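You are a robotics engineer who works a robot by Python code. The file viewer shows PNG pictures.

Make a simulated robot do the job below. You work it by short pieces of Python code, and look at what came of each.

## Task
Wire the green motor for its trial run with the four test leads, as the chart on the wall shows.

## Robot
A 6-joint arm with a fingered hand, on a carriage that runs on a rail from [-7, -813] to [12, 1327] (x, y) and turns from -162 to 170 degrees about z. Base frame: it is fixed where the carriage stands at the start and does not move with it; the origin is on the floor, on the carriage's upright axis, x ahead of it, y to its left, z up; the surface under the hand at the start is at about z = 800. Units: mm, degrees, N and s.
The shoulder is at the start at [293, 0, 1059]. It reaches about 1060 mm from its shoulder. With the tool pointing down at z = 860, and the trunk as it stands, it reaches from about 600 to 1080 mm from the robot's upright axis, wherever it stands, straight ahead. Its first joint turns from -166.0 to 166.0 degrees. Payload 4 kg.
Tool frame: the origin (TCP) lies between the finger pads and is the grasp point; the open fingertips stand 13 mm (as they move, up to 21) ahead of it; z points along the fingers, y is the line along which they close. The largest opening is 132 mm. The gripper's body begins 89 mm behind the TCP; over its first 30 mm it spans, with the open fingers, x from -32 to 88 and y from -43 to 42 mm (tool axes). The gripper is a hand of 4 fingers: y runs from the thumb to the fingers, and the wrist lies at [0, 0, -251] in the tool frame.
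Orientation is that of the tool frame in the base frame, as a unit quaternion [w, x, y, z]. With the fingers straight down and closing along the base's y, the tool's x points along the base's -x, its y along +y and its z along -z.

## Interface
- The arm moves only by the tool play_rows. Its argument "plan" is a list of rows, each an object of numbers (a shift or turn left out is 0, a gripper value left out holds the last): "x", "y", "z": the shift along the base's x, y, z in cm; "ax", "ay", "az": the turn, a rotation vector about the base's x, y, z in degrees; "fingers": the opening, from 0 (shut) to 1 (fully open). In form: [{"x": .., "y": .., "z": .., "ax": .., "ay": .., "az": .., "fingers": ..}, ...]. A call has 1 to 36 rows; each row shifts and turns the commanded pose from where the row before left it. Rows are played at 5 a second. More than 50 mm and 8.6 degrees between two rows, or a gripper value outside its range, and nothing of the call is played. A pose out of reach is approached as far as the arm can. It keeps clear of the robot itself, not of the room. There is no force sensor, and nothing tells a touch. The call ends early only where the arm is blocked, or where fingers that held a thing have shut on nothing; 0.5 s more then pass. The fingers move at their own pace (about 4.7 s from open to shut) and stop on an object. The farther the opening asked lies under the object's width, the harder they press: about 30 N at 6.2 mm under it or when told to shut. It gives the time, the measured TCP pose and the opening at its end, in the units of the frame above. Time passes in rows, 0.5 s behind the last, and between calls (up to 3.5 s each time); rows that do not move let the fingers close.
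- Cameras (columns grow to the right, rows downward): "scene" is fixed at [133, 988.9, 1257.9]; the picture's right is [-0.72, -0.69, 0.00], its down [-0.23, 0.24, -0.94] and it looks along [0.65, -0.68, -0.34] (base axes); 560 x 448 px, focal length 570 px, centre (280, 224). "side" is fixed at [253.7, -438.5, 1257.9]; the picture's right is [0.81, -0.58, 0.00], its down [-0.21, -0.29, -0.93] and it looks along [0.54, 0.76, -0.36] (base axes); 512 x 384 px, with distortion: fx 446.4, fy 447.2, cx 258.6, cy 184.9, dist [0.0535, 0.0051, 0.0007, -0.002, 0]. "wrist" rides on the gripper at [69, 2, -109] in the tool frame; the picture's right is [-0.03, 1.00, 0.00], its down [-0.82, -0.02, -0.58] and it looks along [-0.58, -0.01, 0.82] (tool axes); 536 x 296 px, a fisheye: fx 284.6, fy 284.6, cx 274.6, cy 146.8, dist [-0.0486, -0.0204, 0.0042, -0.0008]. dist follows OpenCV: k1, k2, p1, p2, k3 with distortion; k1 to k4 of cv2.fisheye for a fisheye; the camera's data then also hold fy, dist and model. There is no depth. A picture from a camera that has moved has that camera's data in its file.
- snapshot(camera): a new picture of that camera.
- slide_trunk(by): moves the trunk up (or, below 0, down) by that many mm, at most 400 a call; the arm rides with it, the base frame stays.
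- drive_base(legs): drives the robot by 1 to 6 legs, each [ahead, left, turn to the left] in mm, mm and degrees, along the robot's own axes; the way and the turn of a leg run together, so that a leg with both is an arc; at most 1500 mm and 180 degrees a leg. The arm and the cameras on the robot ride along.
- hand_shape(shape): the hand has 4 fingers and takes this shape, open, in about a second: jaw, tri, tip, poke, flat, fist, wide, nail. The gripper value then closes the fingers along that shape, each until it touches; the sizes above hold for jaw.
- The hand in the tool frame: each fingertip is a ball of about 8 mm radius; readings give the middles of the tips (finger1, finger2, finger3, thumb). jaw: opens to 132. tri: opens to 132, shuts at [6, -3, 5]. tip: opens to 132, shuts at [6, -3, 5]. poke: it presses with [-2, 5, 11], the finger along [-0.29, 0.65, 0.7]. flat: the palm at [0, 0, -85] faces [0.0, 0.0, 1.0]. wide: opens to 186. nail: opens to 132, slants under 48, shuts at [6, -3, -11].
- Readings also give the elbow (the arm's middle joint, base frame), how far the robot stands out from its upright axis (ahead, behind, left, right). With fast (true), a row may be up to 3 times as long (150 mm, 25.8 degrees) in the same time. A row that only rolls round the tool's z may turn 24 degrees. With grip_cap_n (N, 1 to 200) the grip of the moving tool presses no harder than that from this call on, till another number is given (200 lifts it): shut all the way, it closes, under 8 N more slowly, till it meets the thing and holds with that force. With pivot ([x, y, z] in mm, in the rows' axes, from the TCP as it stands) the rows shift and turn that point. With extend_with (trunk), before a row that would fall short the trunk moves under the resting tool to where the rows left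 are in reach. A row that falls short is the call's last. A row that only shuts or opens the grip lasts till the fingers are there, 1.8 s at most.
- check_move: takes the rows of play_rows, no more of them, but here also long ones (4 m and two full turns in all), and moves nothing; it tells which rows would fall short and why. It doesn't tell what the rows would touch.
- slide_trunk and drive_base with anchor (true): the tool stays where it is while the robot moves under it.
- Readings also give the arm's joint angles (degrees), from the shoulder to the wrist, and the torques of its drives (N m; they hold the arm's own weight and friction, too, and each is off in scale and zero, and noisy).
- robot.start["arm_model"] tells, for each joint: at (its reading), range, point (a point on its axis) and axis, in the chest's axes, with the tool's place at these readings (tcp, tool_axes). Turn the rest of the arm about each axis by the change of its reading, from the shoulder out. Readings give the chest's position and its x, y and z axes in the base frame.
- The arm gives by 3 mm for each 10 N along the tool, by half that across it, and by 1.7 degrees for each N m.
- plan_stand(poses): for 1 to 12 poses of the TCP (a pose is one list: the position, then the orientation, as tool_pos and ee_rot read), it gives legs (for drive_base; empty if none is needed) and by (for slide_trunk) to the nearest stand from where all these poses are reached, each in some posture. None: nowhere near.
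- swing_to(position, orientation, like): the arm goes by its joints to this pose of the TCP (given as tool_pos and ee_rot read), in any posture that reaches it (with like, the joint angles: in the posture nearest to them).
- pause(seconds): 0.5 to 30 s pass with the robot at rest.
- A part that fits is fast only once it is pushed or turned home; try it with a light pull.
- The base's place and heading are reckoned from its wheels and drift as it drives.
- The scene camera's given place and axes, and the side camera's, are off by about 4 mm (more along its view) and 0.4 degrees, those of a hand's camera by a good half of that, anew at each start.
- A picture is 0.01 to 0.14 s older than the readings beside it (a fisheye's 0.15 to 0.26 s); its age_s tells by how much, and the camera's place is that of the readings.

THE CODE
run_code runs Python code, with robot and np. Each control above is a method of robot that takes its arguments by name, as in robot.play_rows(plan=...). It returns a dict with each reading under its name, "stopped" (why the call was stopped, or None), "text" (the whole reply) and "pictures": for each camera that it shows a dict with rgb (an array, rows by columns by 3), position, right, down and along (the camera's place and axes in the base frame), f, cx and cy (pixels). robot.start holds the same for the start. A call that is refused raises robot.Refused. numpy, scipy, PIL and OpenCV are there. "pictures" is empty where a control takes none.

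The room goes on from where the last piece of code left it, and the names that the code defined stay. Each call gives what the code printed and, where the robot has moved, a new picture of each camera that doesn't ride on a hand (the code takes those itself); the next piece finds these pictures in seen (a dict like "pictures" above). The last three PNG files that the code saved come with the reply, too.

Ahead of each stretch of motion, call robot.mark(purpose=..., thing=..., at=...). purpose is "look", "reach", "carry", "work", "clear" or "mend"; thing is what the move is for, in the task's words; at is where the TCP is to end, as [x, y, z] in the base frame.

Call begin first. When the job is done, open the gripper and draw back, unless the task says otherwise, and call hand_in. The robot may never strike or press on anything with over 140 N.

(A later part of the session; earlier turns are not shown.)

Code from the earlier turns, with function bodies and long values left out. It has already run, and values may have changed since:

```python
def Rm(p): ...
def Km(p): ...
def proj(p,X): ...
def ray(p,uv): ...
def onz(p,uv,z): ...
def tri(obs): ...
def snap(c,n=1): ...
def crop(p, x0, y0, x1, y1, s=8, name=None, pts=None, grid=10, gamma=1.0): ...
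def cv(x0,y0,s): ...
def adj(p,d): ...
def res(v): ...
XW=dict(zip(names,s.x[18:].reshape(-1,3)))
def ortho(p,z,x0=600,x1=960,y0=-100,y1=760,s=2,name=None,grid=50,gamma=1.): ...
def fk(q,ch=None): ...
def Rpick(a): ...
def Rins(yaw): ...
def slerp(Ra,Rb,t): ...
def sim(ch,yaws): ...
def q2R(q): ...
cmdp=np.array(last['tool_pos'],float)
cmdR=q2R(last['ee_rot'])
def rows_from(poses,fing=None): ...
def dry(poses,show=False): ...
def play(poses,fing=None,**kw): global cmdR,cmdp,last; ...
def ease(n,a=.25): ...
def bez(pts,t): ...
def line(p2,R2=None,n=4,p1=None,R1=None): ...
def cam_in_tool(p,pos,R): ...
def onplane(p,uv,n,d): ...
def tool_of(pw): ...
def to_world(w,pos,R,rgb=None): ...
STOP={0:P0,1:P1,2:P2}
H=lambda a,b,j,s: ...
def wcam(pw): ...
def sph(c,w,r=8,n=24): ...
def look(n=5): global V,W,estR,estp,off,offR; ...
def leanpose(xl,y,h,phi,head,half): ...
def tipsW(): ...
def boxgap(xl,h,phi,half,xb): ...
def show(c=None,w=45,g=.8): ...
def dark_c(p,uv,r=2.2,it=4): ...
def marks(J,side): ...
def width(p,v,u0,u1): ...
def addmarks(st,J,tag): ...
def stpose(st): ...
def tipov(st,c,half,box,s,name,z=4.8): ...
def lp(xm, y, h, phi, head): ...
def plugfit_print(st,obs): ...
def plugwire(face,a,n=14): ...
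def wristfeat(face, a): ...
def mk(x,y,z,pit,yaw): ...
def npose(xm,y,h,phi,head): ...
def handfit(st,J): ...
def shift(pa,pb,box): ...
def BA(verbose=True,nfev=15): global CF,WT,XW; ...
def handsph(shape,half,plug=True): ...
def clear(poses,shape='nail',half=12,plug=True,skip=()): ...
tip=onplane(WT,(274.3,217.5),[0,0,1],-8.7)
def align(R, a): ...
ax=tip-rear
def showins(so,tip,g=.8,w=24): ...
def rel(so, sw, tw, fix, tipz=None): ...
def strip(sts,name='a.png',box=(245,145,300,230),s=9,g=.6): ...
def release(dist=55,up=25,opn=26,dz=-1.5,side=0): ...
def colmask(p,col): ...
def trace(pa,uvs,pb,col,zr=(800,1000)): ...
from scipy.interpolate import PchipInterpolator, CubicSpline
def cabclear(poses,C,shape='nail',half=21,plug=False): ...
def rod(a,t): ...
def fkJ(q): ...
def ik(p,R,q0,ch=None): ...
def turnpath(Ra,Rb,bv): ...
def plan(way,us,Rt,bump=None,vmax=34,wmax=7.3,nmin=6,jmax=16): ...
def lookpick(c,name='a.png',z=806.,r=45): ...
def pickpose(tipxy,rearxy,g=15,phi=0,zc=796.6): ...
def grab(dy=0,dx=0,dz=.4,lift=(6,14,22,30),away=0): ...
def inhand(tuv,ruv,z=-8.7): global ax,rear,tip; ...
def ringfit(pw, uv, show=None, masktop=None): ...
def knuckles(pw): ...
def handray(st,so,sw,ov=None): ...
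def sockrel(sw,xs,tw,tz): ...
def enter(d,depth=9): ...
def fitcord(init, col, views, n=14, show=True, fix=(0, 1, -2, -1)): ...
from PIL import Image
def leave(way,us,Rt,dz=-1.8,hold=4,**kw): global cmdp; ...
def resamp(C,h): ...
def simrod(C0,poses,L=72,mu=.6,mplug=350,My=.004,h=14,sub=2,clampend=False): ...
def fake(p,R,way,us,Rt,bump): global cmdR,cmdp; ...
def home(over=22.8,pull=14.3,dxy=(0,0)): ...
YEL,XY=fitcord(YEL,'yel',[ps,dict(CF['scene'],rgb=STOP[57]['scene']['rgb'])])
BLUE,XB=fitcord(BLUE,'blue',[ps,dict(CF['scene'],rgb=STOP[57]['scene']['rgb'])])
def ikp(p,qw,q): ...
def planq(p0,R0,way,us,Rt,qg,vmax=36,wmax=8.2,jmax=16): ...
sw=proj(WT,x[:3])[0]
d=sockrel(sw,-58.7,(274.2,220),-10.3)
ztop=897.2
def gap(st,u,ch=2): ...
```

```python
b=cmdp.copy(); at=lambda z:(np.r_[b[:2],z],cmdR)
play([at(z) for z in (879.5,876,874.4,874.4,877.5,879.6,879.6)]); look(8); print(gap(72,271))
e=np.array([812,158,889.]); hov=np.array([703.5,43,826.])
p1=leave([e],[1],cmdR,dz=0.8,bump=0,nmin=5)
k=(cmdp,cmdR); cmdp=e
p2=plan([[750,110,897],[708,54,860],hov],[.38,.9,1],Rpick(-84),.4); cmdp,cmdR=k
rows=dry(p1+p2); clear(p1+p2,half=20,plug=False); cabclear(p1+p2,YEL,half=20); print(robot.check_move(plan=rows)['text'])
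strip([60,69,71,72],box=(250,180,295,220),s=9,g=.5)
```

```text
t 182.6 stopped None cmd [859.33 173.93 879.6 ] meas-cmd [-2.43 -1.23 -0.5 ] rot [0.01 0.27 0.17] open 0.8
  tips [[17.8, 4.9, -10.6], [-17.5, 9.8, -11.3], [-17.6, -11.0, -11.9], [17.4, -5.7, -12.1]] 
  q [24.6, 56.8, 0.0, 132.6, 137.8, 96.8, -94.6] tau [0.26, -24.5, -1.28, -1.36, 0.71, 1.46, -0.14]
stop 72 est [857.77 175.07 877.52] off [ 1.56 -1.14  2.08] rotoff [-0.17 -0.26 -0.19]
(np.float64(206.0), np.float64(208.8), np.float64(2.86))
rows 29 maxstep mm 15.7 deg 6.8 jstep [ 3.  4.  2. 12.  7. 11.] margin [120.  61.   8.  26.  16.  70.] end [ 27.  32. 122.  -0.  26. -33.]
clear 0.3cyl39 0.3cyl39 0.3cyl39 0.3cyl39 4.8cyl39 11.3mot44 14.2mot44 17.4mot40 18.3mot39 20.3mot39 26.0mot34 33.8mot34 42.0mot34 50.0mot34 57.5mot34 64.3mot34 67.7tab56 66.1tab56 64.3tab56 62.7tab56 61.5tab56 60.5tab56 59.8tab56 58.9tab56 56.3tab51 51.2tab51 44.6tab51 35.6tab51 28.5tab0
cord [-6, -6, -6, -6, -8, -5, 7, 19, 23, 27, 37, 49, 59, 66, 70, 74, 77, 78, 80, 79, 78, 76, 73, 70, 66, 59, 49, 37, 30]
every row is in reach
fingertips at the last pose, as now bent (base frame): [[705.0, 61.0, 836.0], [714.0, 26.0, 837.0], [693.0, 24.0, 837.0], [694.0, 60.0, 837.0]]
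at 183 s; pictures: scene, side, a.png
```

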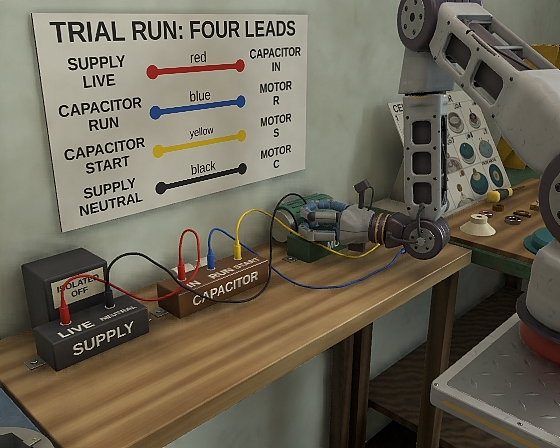

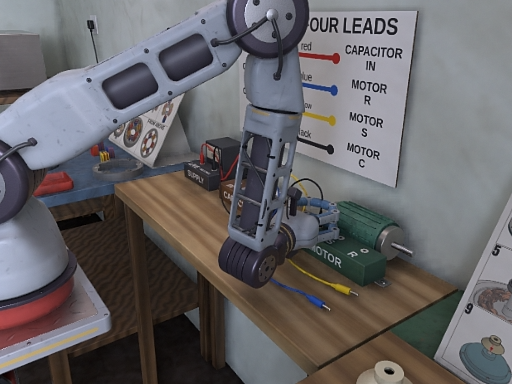

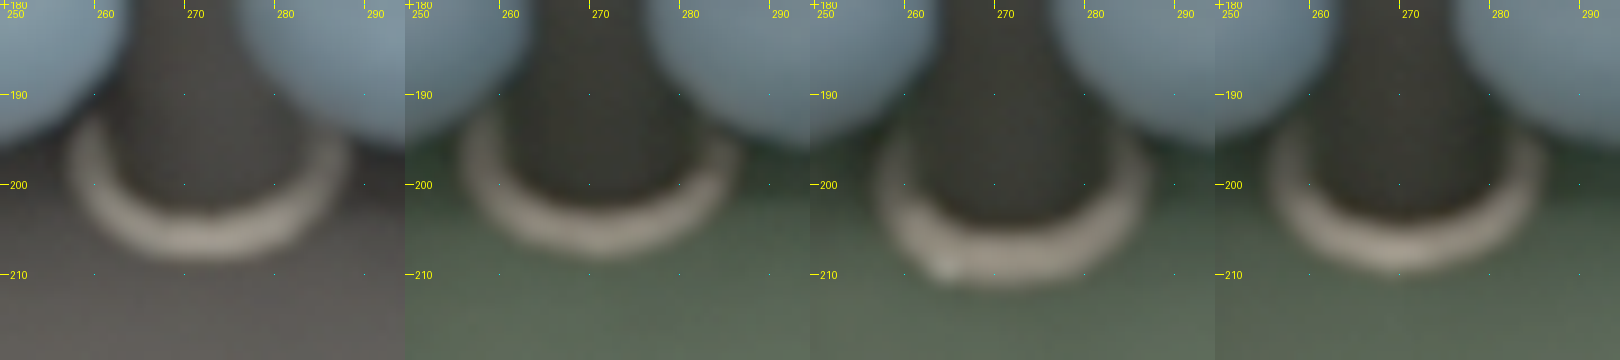

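```python
p1=leave([e],[1],cmdR,dz=0,bump=0,nmin=5)
robot.mark(purpose='clear',thing='black plug in MOTOR C',at=e.tolist())
play(p1,22/132); look(3); crop(V['wrist'],0,0,536,296,2,'b.png',grid=0,gamma=.8)
robot.mark(purpose='reach',thing='right plug of the blue test lead',at=[703.,43.,797.])
play(p2+[p2[-1]]*2,grip_cap_n=5); look(6); lookpick([705,30]); crop(V['wrist'],0,0,536,296,2,'c.png',grid=0,gamma=.8)
```

```text
t 185.7 stopped None cmd [812. 158. 889.] meas-cmd [ 0.1 -1.  -1.9] rot [ 0.1   0.2  -0.08] open 23.4
  tips [[18.7, 19.3, -11.2], [-18.2, 18.5, -11.0], [-18.3, -19.3, -12.1], [17.3, -18.3, -10.5]] 
  q [30.6, 56.0, 0.0, 138.1, 131.4, 99.2, -98.9] tau [0.32, -22.92, -0.33, 0.07, -0.18, 1.2, -0.04]
stop 73 est [810.86 157.79 886.4 ] off [1.14 0.21 2.6 ] rotoff [-0.15 -0.26 -0.05]
t 190.2 stopped None cmd [703.5  43.  826. ] meas-cmd [-1.3 -0.4 -0.7] rot [ 0.    0.   -0.25] open 23.4
  tips [[18.7, 19.3, -11.2], [-18.2, 18.5, -11.0], [-18.3, -19.3, -12.1], [17.3, -18.3, -10.5]] 
  q [26.6, 31.7, 0.0, 122.6, -0.1, 25.7, -32.3] tau [-0.17, -21.48, -0.55, -5.23, 0.2, 0.08, -0.16]
stop 74 est [701.28  41.96 826.03] off [ 2.22  1.04 -0.03] rotoff [ 0.03 -0.04  0.39]
ortho: x= 750 -Y/10, y= 90 -X/10
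at 190 s; pictures: scene, side, b.png, a.png, c.png
```

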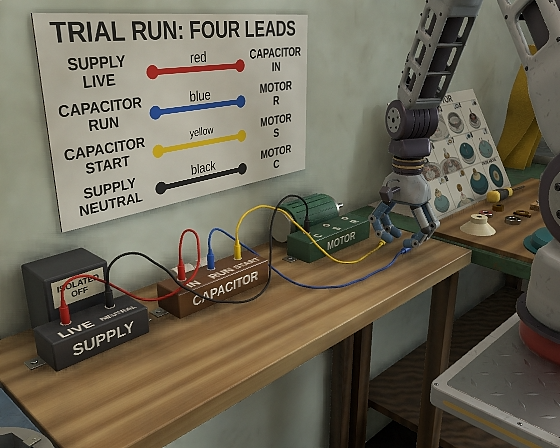

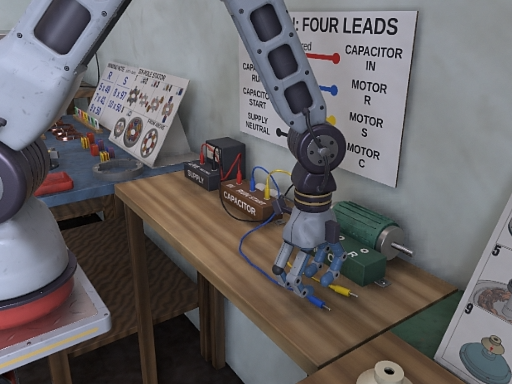

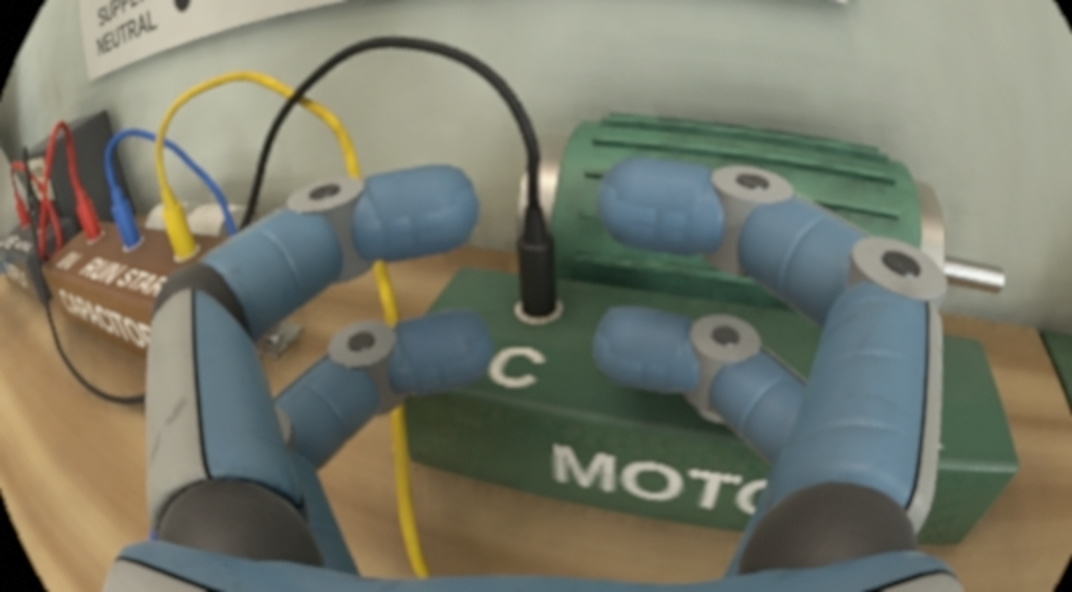

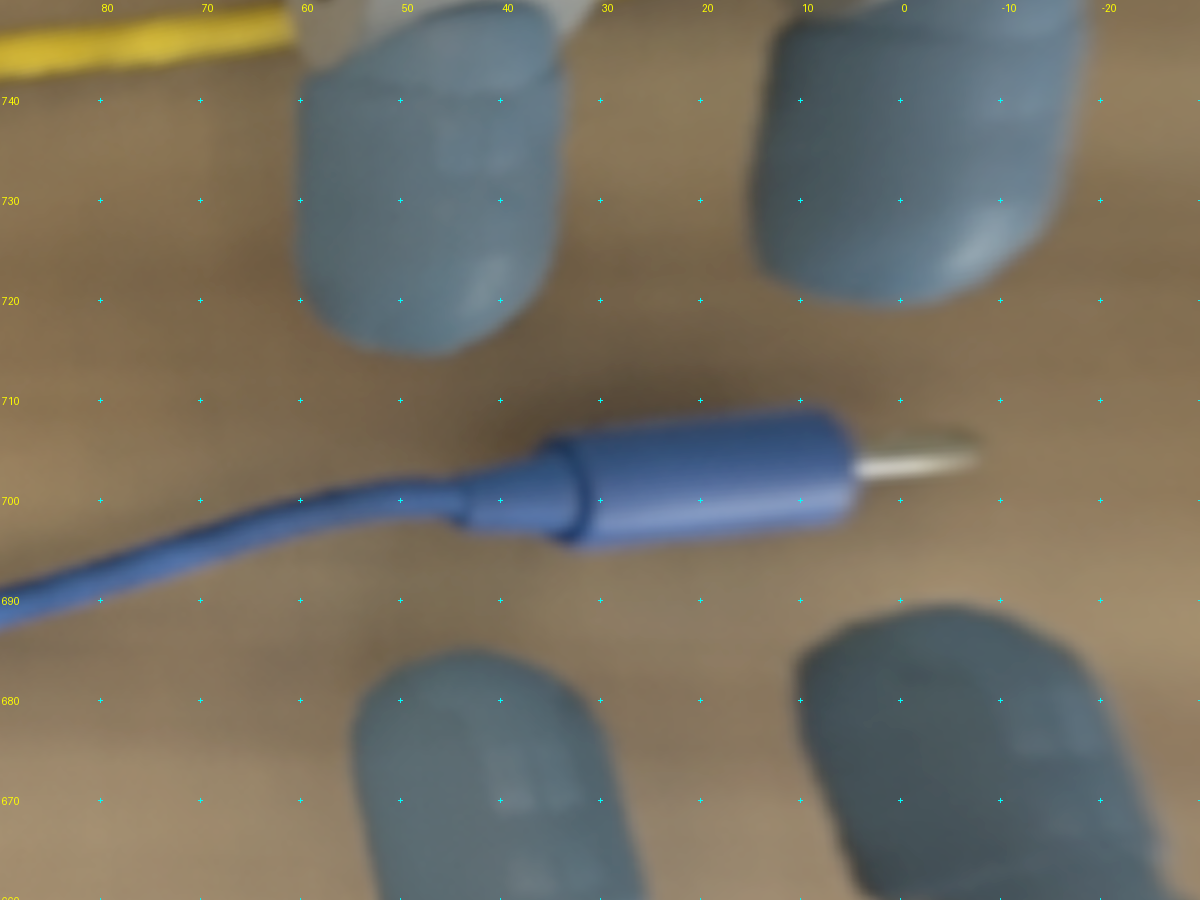

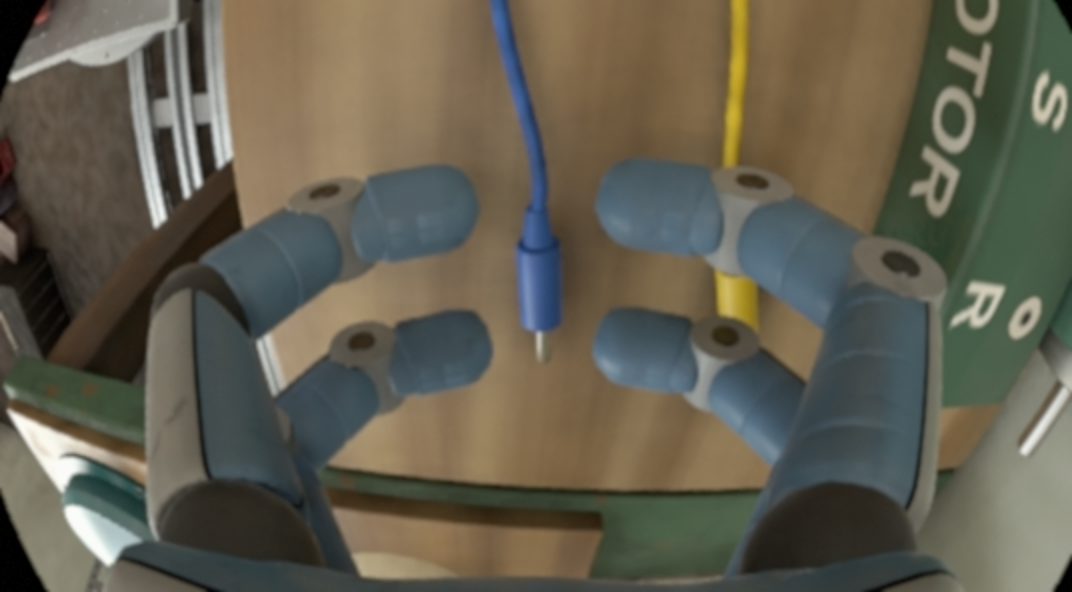

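```python
p,R=pickpose((705,-7.2),(700.8,34.5),15,zc=796.8); p=p+[-1.0,0,0]
poses=plan([p+[0,0,16],p],[1,1],R,0,vmax=9); dry(poses)
robot.mark(purpose='reach',thing='right plug of the blue test lead',at=p.tolist())
play(poses+[poses[-1]]*2); look(6); crop(V['wrist'],170,40,370,230,6,'a.png',gamma=.7); crop(V['side'],270,240,400,330,8,'b.png',gamma=.8)
```

```text
len 41.910977082382615 head -84.24859790963396 tcp [700.08  41.66 796.8 ]
rows 6 maxstep mm 7.4 deg 0.1 jstep [0. 1. 0. 0. 1. 0.] margin [137.  83.  24. 164.  89. 139.] end [ 27.  35. 123.   0.  22. -33.]
t 192.1 stopped None cmd [701.3  42.7 796.8] meas-cmd [-2.3  0.3 -1. ] rot [-0.03  0.04  0.1 ] open 23.4
  tips [[18.7, 19.3, -11.2], [-18.2, 18.5, -11.0], [-18.3, -19.3, -12.1], [17.3, -18.3, -10.5]] 
  q [26.7, 35.2, 0.0, 123.0, 0.0, 21.8, -33.0] tau [-0.05, -19.73, -0.55, -4.36, 0.07, -0.16, -0.11]
stop 75 est [698.2   42.08 797.35] off [ 3.09  0.63 -0.55] rotoff [ 0.07 -0.05  0.07]
at 192 s; pictures: scene, side, a.png, b.png
```

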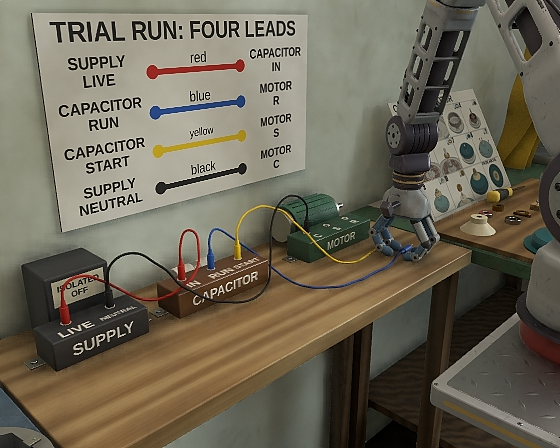

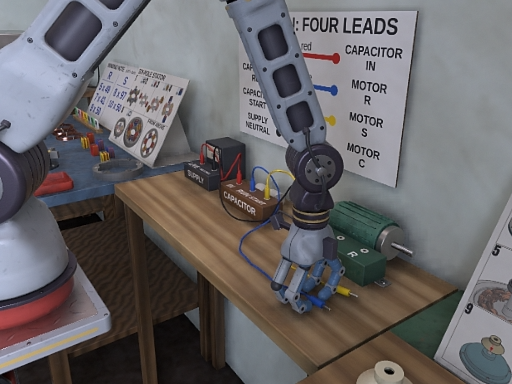

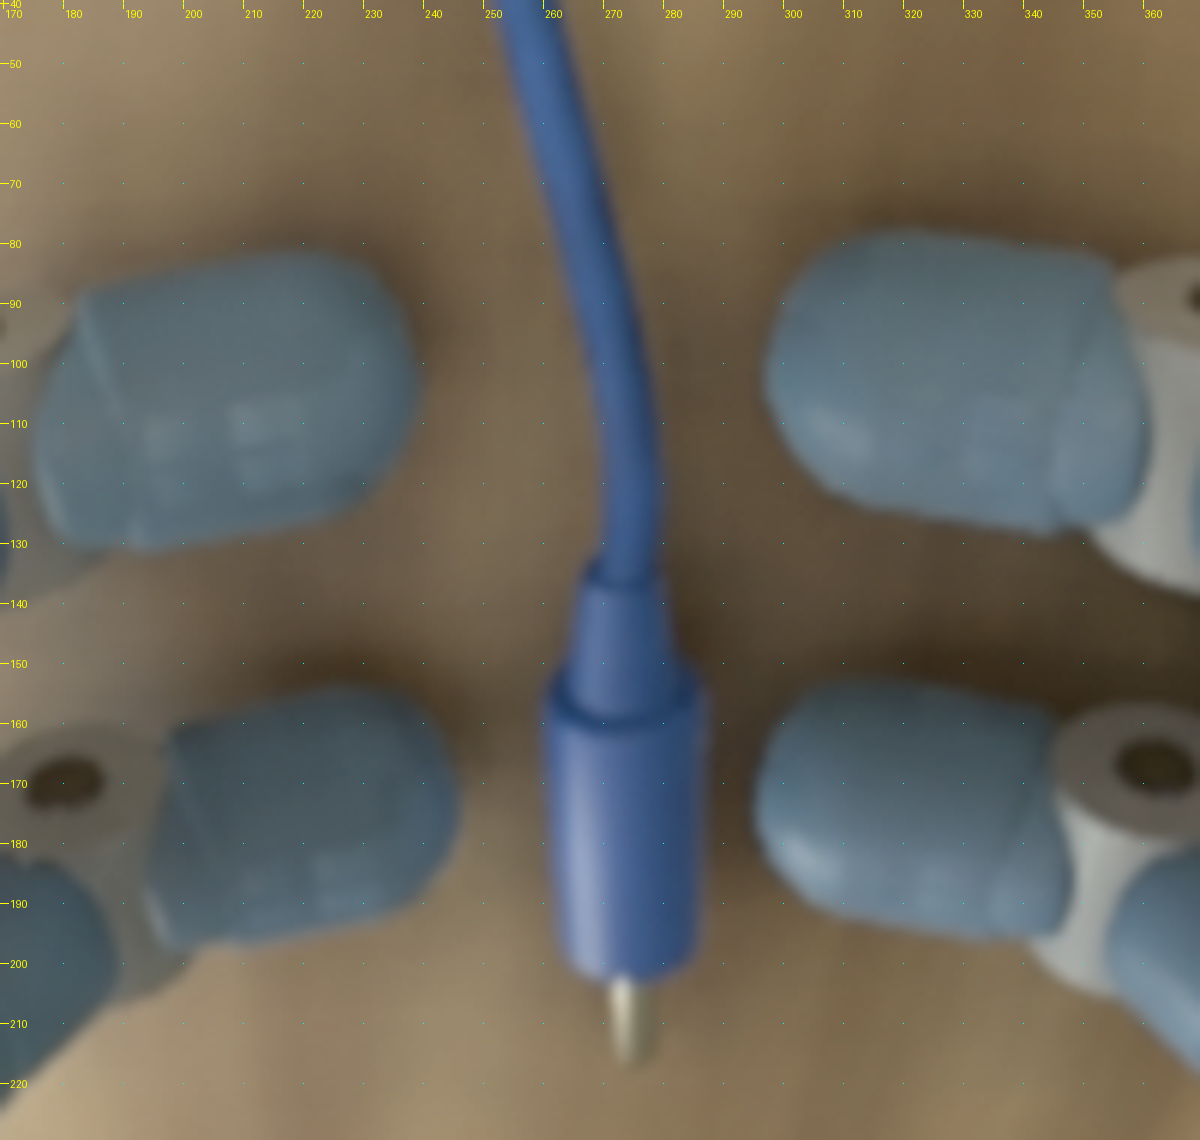

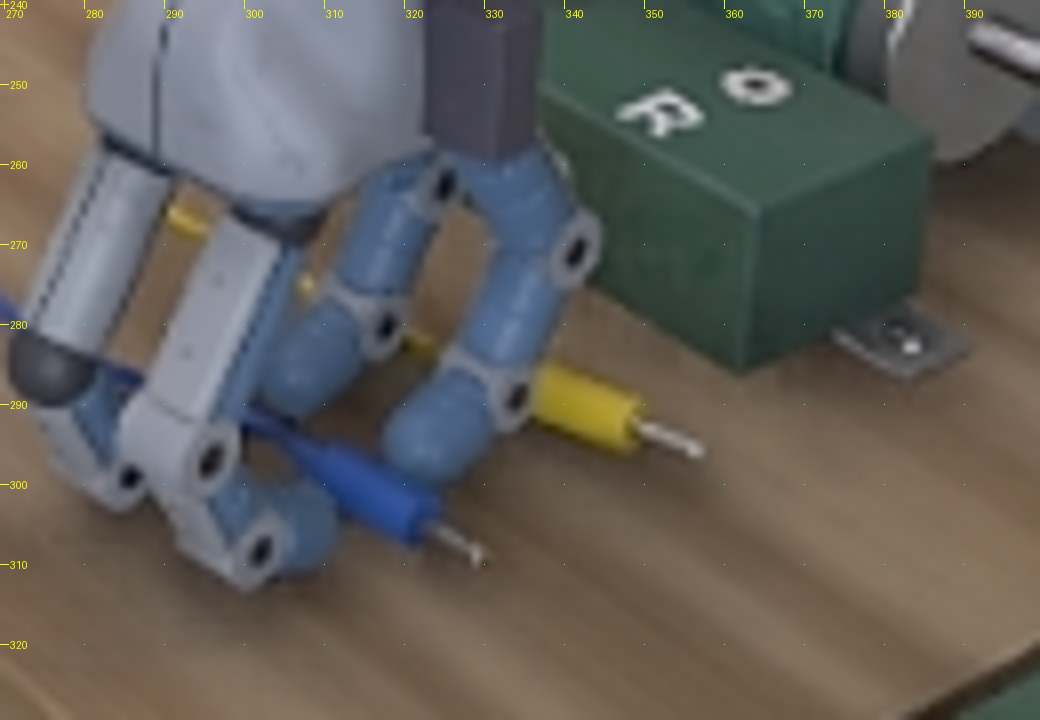

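```python
so='R'
robot.mark(purpose='carry',thing='right plug of the blue test lead, to MOTOR R',at=[float(v) for v in XW[so]+[11,0,61]])
poses=grab(1.4,0,dz=0.2); play(poses+[poses[-1]],0.0,grip_cap_n=5); look(6); crop(V['wrist'],170,40,370,230,6,'a.png',gamma=.7); crop(V['scene'],180,170,440,320,6,'b.png',gamma=.8)
```

```text
t 194.7 stopped None cmd [702.69  42.85 827.  ] meas-cmd [-3.99  0.05 -0.6 ] rot [-0.03  0.04  0.1 ] open 2.6
  tips [[18.4, 7.4, -9.9], [-18.4, 11.5, -11.5], [-17.5, -11.3, -11.9], [18.9, -9.5, -10.1]] 
  q [26.7, 31.5, 0.0, 123.0, 0.0, 25.6, -33.0] tau [-0.71, -20.13, -0.47, -4.88, 0.07, 0.04, -0.03]
stop 76 est [698.99  41.43 826.58] off [3.7  1.42 0.42] rotoff [0.09 0.02 0.02]
at 195 s; pictures: scene, side, a.png, b.png
```

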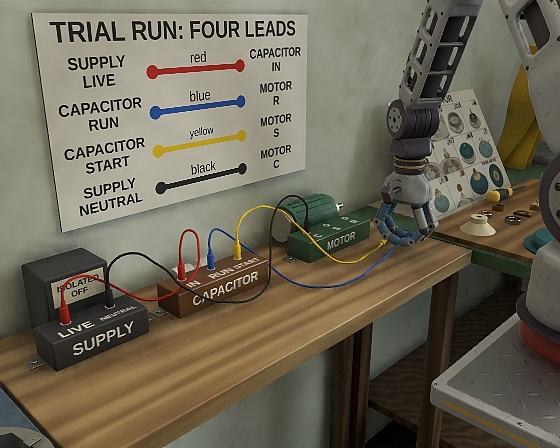

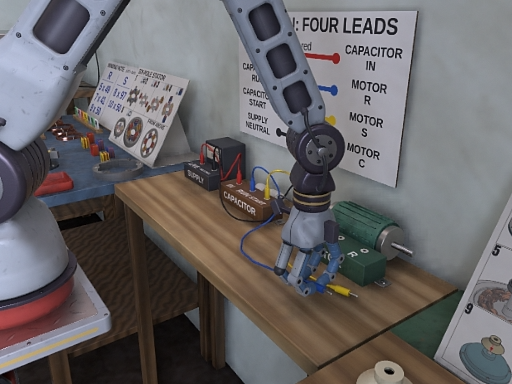

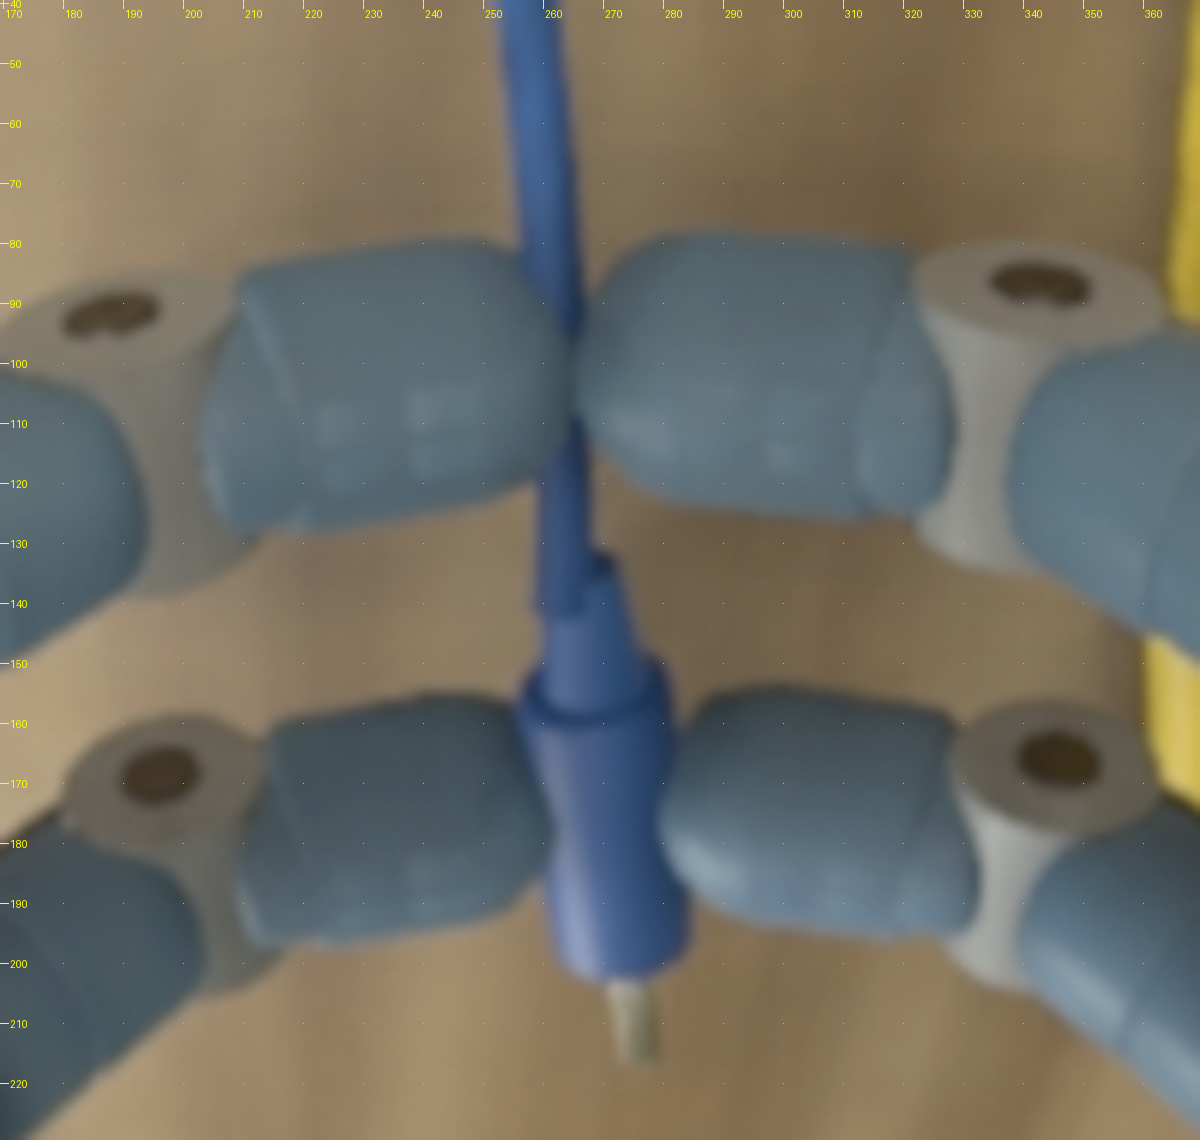

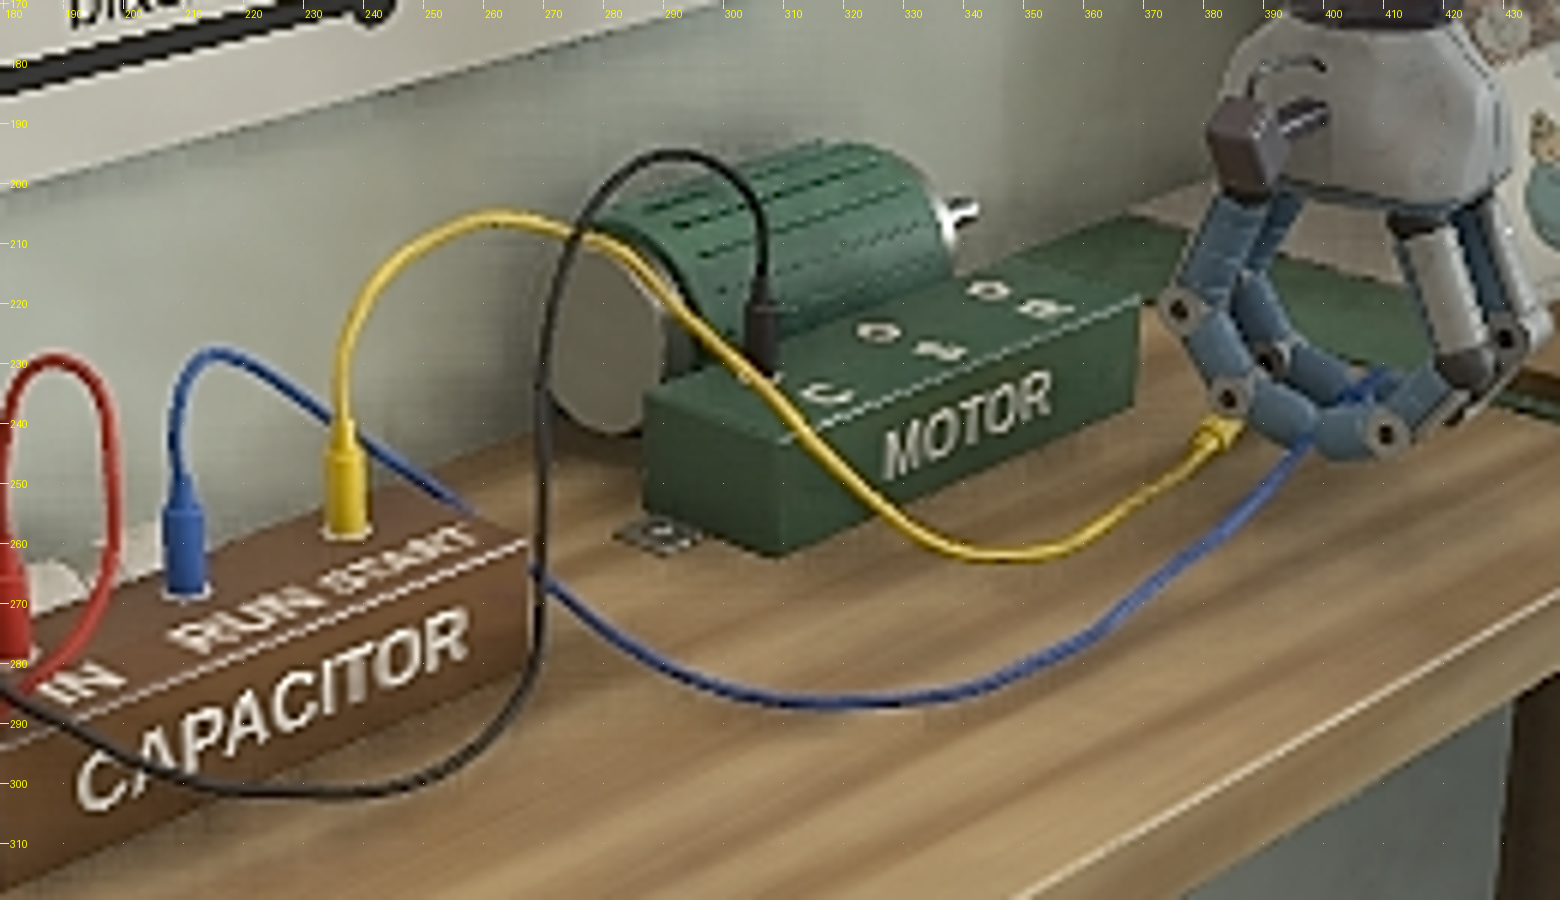

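```python
inhand((275.5,217.4),(268.7,155))
ps=dict(CF['side'],rgb=V['side']['rgb']); pc=dict(CF['scene'],rgb=V['scene']['rgb'])
YEL=np.array([[846.6,357,845],[846.6,357,885],[850,340,908],[846,290,922],[826,230,885],[803,208,843],[778,195,820],[748,158,803],[742,100,802],[752,45,805],[764,10,806]],float)
YEL,XY=fitcord(YEL,'yel',[wcam(STOP[73]['wrist']),pc,wcam(STOP[76]['wrist'])])
Bc=np.r_[[[700,46,835],[694,100,826],[683,170,806]],BLUE[7:0:-1],[[847,418.6,866]]]
ims=[]
for yaw in (-8,0,8):
    Rt=align(Rins(yaw),ax); tgt=XW[so]+[0,0,9]-Rt@(tip+[0,0,-1.7])+[4.0,-.6,2.2]
    poses=plan([[730,55,868],[795,54,902],tgt],[.35,.8,1],Rt); print(yaw,tgt); rows=dry(poses); clear(poses)
    o=simrod(Bc,[(cmdp,cmdR)]+poses+[(tgt-[0,0,z],Rt) for z in (13,26)],L=66,clampend=True)
    print('to yellow',[int(np.linalg.norm(X[:,None]-XY[None,30:],axis=2).min()) for X in o[::3]]); print(np.round(o[-1][::3]).astype(int).tolist())
    ims.append(np.array(crop(pc,180,170,440,300,4,None,gamma=.8,pts=proj(pc,o[-1]))))
Image.fromarray(np.vstack(ims)).save('a.png')
```

```text
tip [-50.93   1.48  -8.7 ] rear [-8.48 -0.74 -8.7 ]
[[847, 357, 845], [847, 357, 885], [850, 345, 910], [857, 286, 922], [837, 224, 885], [801, 201, 841], [778, 193, 821], [760, 179, 809], [746, 123, 802], [752, 45, 805], [764, 10, 806]] length 504
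bump 0.6
-8 [858.51  45.49 907.02]
rows 22 maxstep mm 14.6 deg 7.0 jstep [ 3.  2.  2. 14.  6. 12.] margin [117.  66.   9.   4.  19.  67.] end [ 28.  52. 134. 160.  96. -89.]
clear 30.3tab51 32.2tab51 34.6tab51 36.9tab51 38.5tab56 39.7tab56 41.3tab56 43.3tab56 44.7tab76 45.9tab76 47.4tab76 49.2tab76 51.2tab76 53.3tab76 47.7mot78 38.3mot76 27.0mot76 16.9mot76 14.4mot76 14.5mot76 14.5mot76 9.6cyl78
to yellow [56, 53, 53, 52, 52, 49, 44, 37, 28, 17, 7, 3, 11, 10, 11, 11, 14]
[[851, 46, 885], [847, 59, 920], [835, 96, 917], [824, 124, 888], [810, 145, 854], [797, 170, 824], [782, 204, 806], [768, 243, 802], [759, 283, 803], [762, 322, 815], [776, 353, 839], [797, 374, 869], [824, 395, 892], [847, 418, 880]]
bump 0.5
0 [858.78  46.93 907.02]
rows 21 maxstep mm 15.9 deg 7.1 jstep [ 3.  3.  2. 14.  6. 12.] margin [117.  66.  11.  17.  21.  68.] end [ 33.  52. 132. 147.  94. -89.]
clear 30.3tab51 32.5tab51 35.1tab51 37.5tab51 39.3tab56 40.7tab56 42.5tab56 44.7tab56 45.8tab76 47.1tab76 48.6tab76 50.4tab76 52.3tab76 50.9mot78 42.5mot76 31.1mot76 19.2mot76 14.3mot76 14.5mot76 14.5mot76 9.6cyl78
to yellow [56, 53, 52, 52, 51, 48, 43, 36, 26, 15, 6, 13, 12, 10, 11, 15]
[[851, 47, 885], [845, 60, 918], [829, 96, 911], [817, 121, 880], [806, 142, 846], [794, 171, 818], [781, 207, 803], [767, 246, 802], [758, 286, 803], [759, 326, 814], [772, 357, 837], [793, 378, 867], [821, 397, 891], [847, 418, 880]]
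bump 0.4
8 [858.84  48.39 907.02]
rows 21 maxstep mm 16.5 deg 6.8 jstep [ 2.  3.  2. 13.  5. 12.] margin [117.  65.  14.  29.  24.  70.] end [ 37.  53. 129. 135.  91. -88.]
clear 30.4tab51 32.7tab51 35.4tab51 38.0tab51 40.2tab56 41.7tab56 43.5tab56 45.6tab76 46.7tab76 47.8tab76 49.2tab76 50.7tab76 52.5tab76 51.6mot78 43.2mot76 32.0mot76 19.8mot76 14.3mot76 14.5mot76 14.5mot76 9.7cyl78
to yellow [56, 53, 52, 52, 51, 48, 44, 36, 27, 17, 8, 3, 11, 9, 12, 16]
[[851, 47, 885], [844, 60, 918], [825, 94, 909], [814, 119, 877], [804, 140, 842], [793, 170, 815], [780, 207, 803], [766, 246, 802], [757, 286, 803], [759, 326, 814], [773, 357, 838], [793, 378, 867], [821, 397, 891], [847, 418, 880]]
at 195 s; pictures: a.png
```

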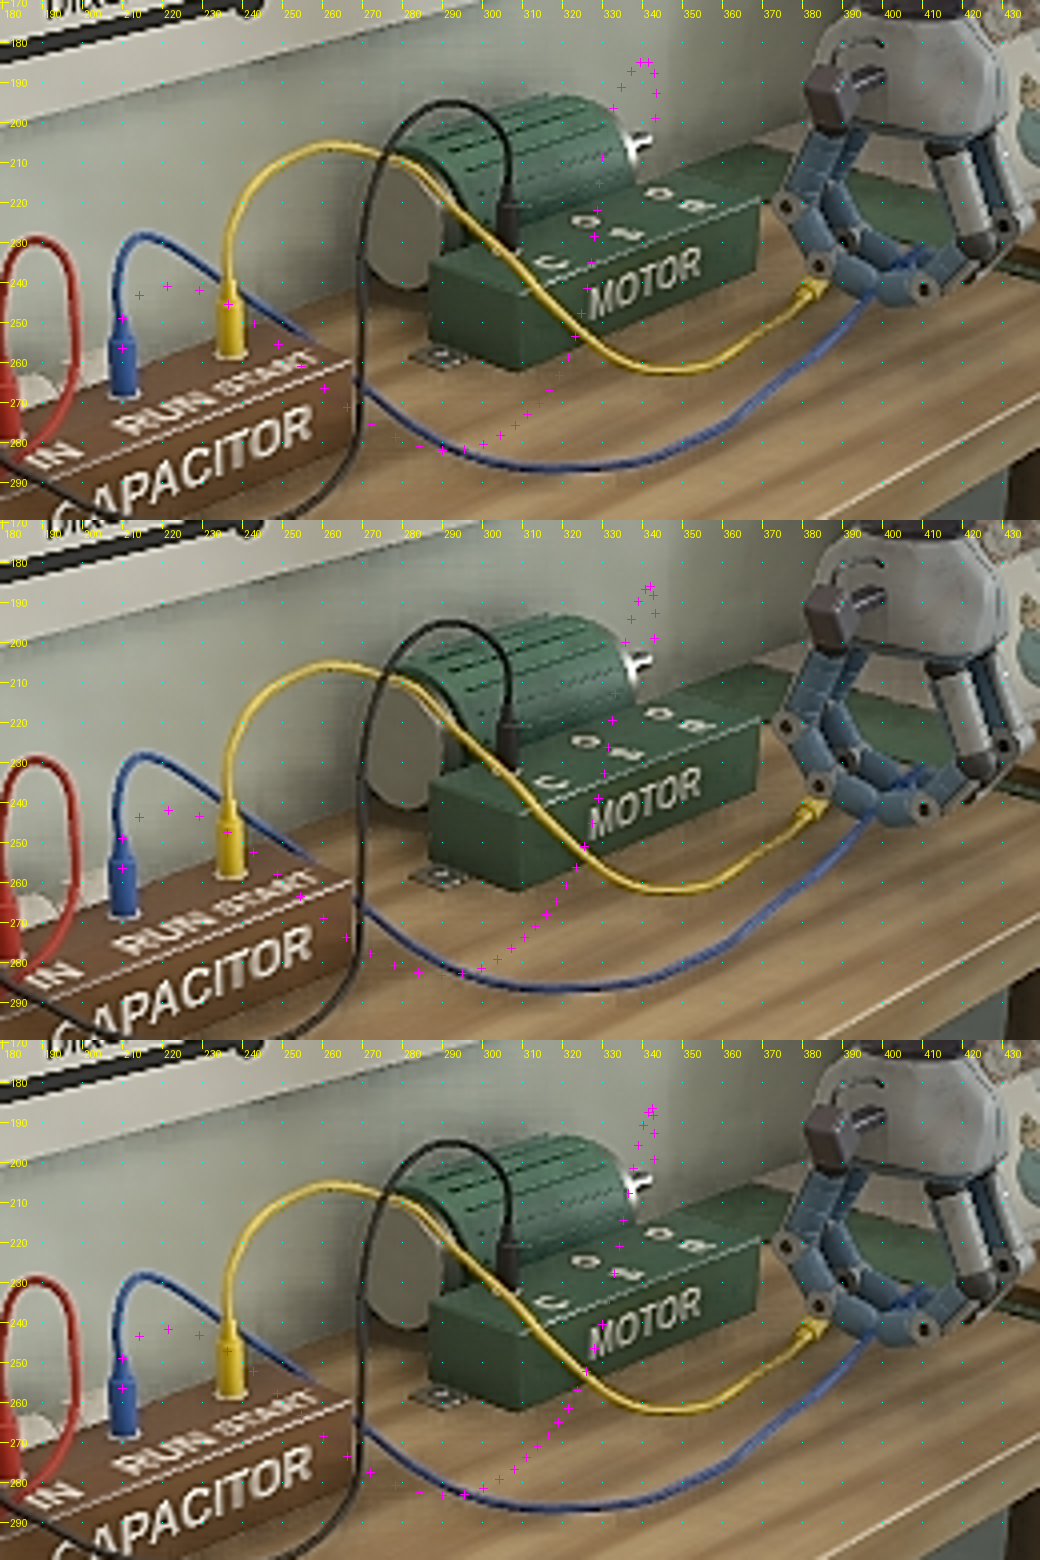

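```python
yaw=6
Rt=align(Rins(yaw),ax); tgt=XW[so]+[0,0,9]-Rt@(tip+[0,0,-1.7])+[4.0,-.6,2.0]
poses=plan([[730,57,868],[795,56,902],tgt],[.35,.8,1],Rt); rows=dry(poses)
r=robot.check_move(plan=rows); print(r['text'])
if 'every row' in r['text']:
    robot.mark(purpose='carry',thing='right plug of the blue test lead, to MOTOR R',at=tgt.tolist())
    play(poses+[poses[-1]]*2,0.0,grip_cap_n=20); look(8); showins(so,tip,g=.6); crop(V['wrist'],0,0,536,296,2,'c.png',grid=0,gamma=.8)
```

```text
bump 0.4
rows 21 maxstep mm 16.5 deg 6.9 jstep [ 2.  3.  2. 13.  5. 12.] margin [117.  65.  13.  26.  23.  69.] end [ 36.  53. 130. 138.  92. -88.]
every row is in reach
fingertips at the last pose, as now bent (base frame): [[848.0, 38.0, 923.0], [848.0, 35.0, 887.0], [844.0, 58.0, 888.0], [847.0, 54.0, 924.0]]
t 199.7 stopped None cmd [858.84  48.02 906.82] meas-cmd [-2.34 -0.42 -2.12] rot [ 0.17 -0.15  0.08] open 0.4
  tips [[17.7, 4.5, -10.8], [-18.6, 9.8, -11.6], [-17.5, -11.3, -11.9], [18.2, -6.8, -10.9]] 
  q [35.8, 53.1, 0.0, 129.5, 137.9, 92.1, -88.7] tau [0.13, -24.56, -0.29, -1.26, 0.03, 1.04, -0.04]
stop 77 est [857.    48.51 902.61] off [ 1.84 -0.49  4.22] rotoff [-0.19  0.18  0.03]
scene origin 320 187
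side origin 340 218
tip-socket by readings [4.01 0.24 6.76]
at 200 s; pictures: scene, side, a.png, b.png, c.png
```

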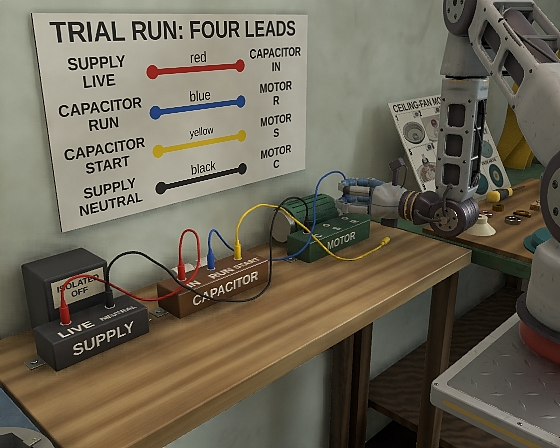

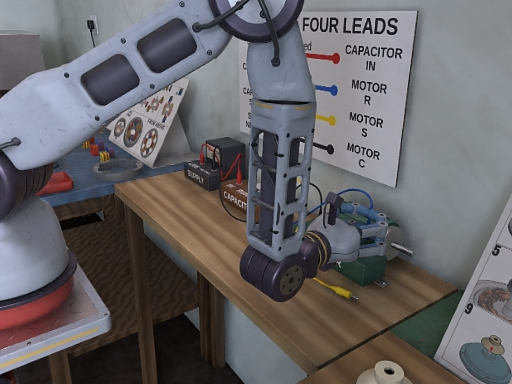

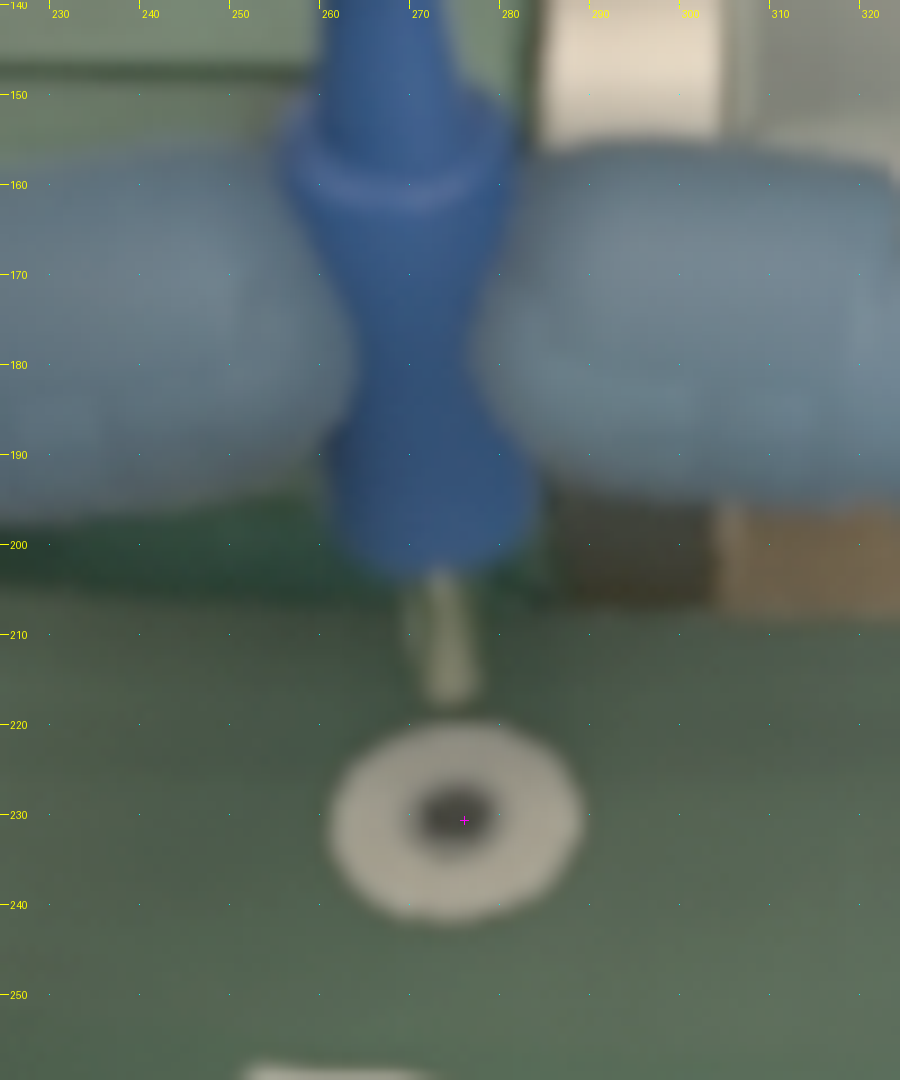

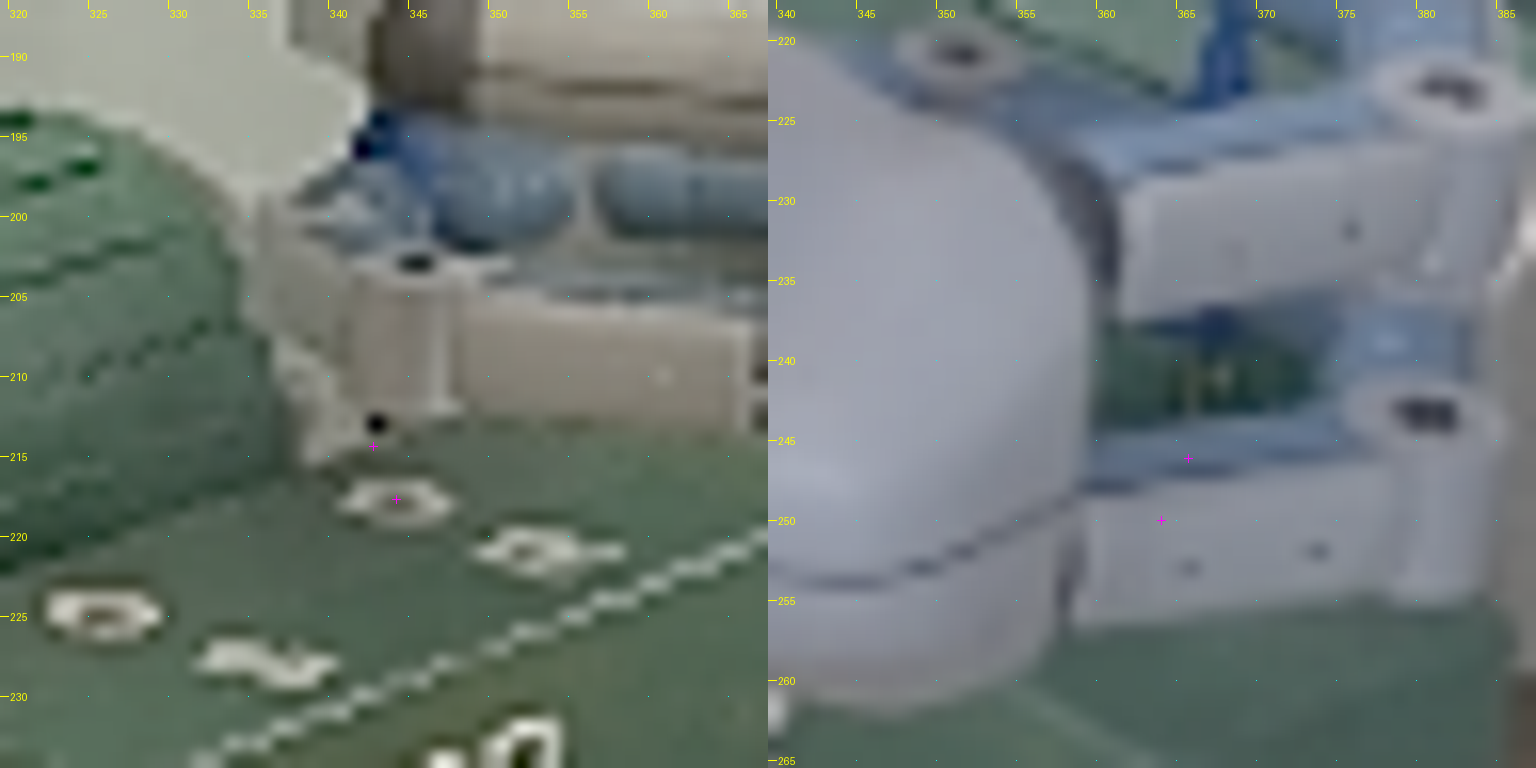

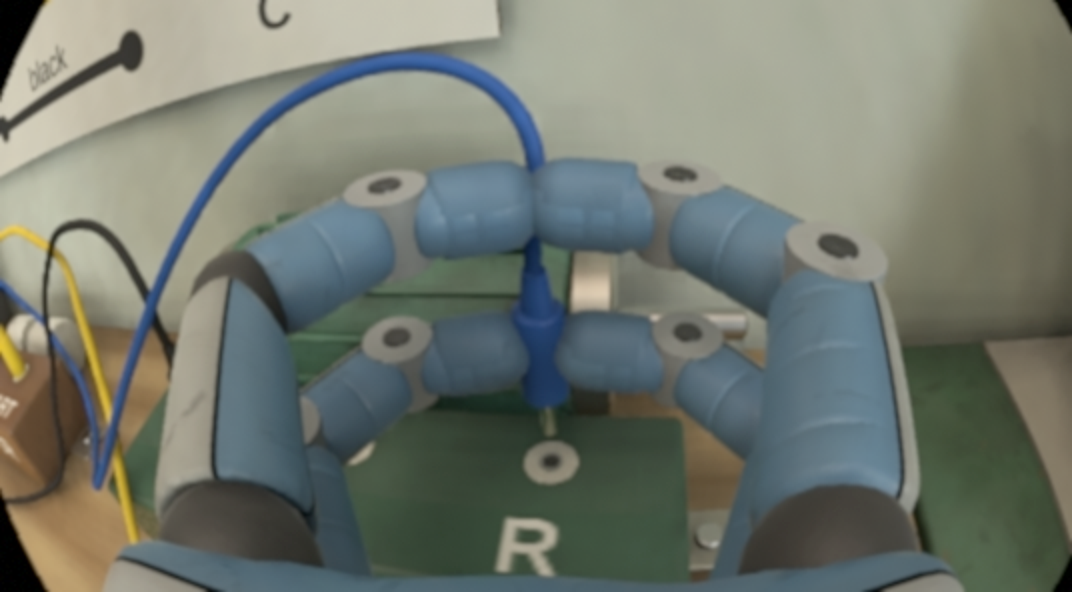

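```python
x,e_=ringfit(V['wrist'],(275,230.7),masktop=220); sw=proj(WT,x[:3])[0]; print(x,sw,dark_c(V['wrist'],(275,230.5),7))
strip([75,76,77],'a.png',(245,125,300,230),9,g=.5)
handray(77,so,sw,'b.png'); print('by cmd',XW[so][2]-cmdp[2]+.9)
print(onplane(WT,(274.8,217.3),[1,0,0],-50.9))
d=sockrel(sw,-59.5,(274.8,217.3),-8.7)
```

```text
[-63.91   1.01  -7.9    1.24] [275.08 230.67] [275.1 230.2]
scene socket x in tool [-59.52 -56.96 -54.97 -60.58 -62.89] miss [0.3  1.26 0.25 0.09 0.03]
side socket x in tool [-58.97 -59.54 -59.21 -58.15 -60.68] miss [0.08 0.2  0.06 0.11 0.93]
by cmd -61.03816759203105
[-50.9    1.1   -8.65]
socket [-59.5    1.09 -11.31] tip [-50.84   1.11  -8.7 ] tip-socket [ 2.65 -0.2   8.65]
at 200 s; pictures: a.png, b.png
```

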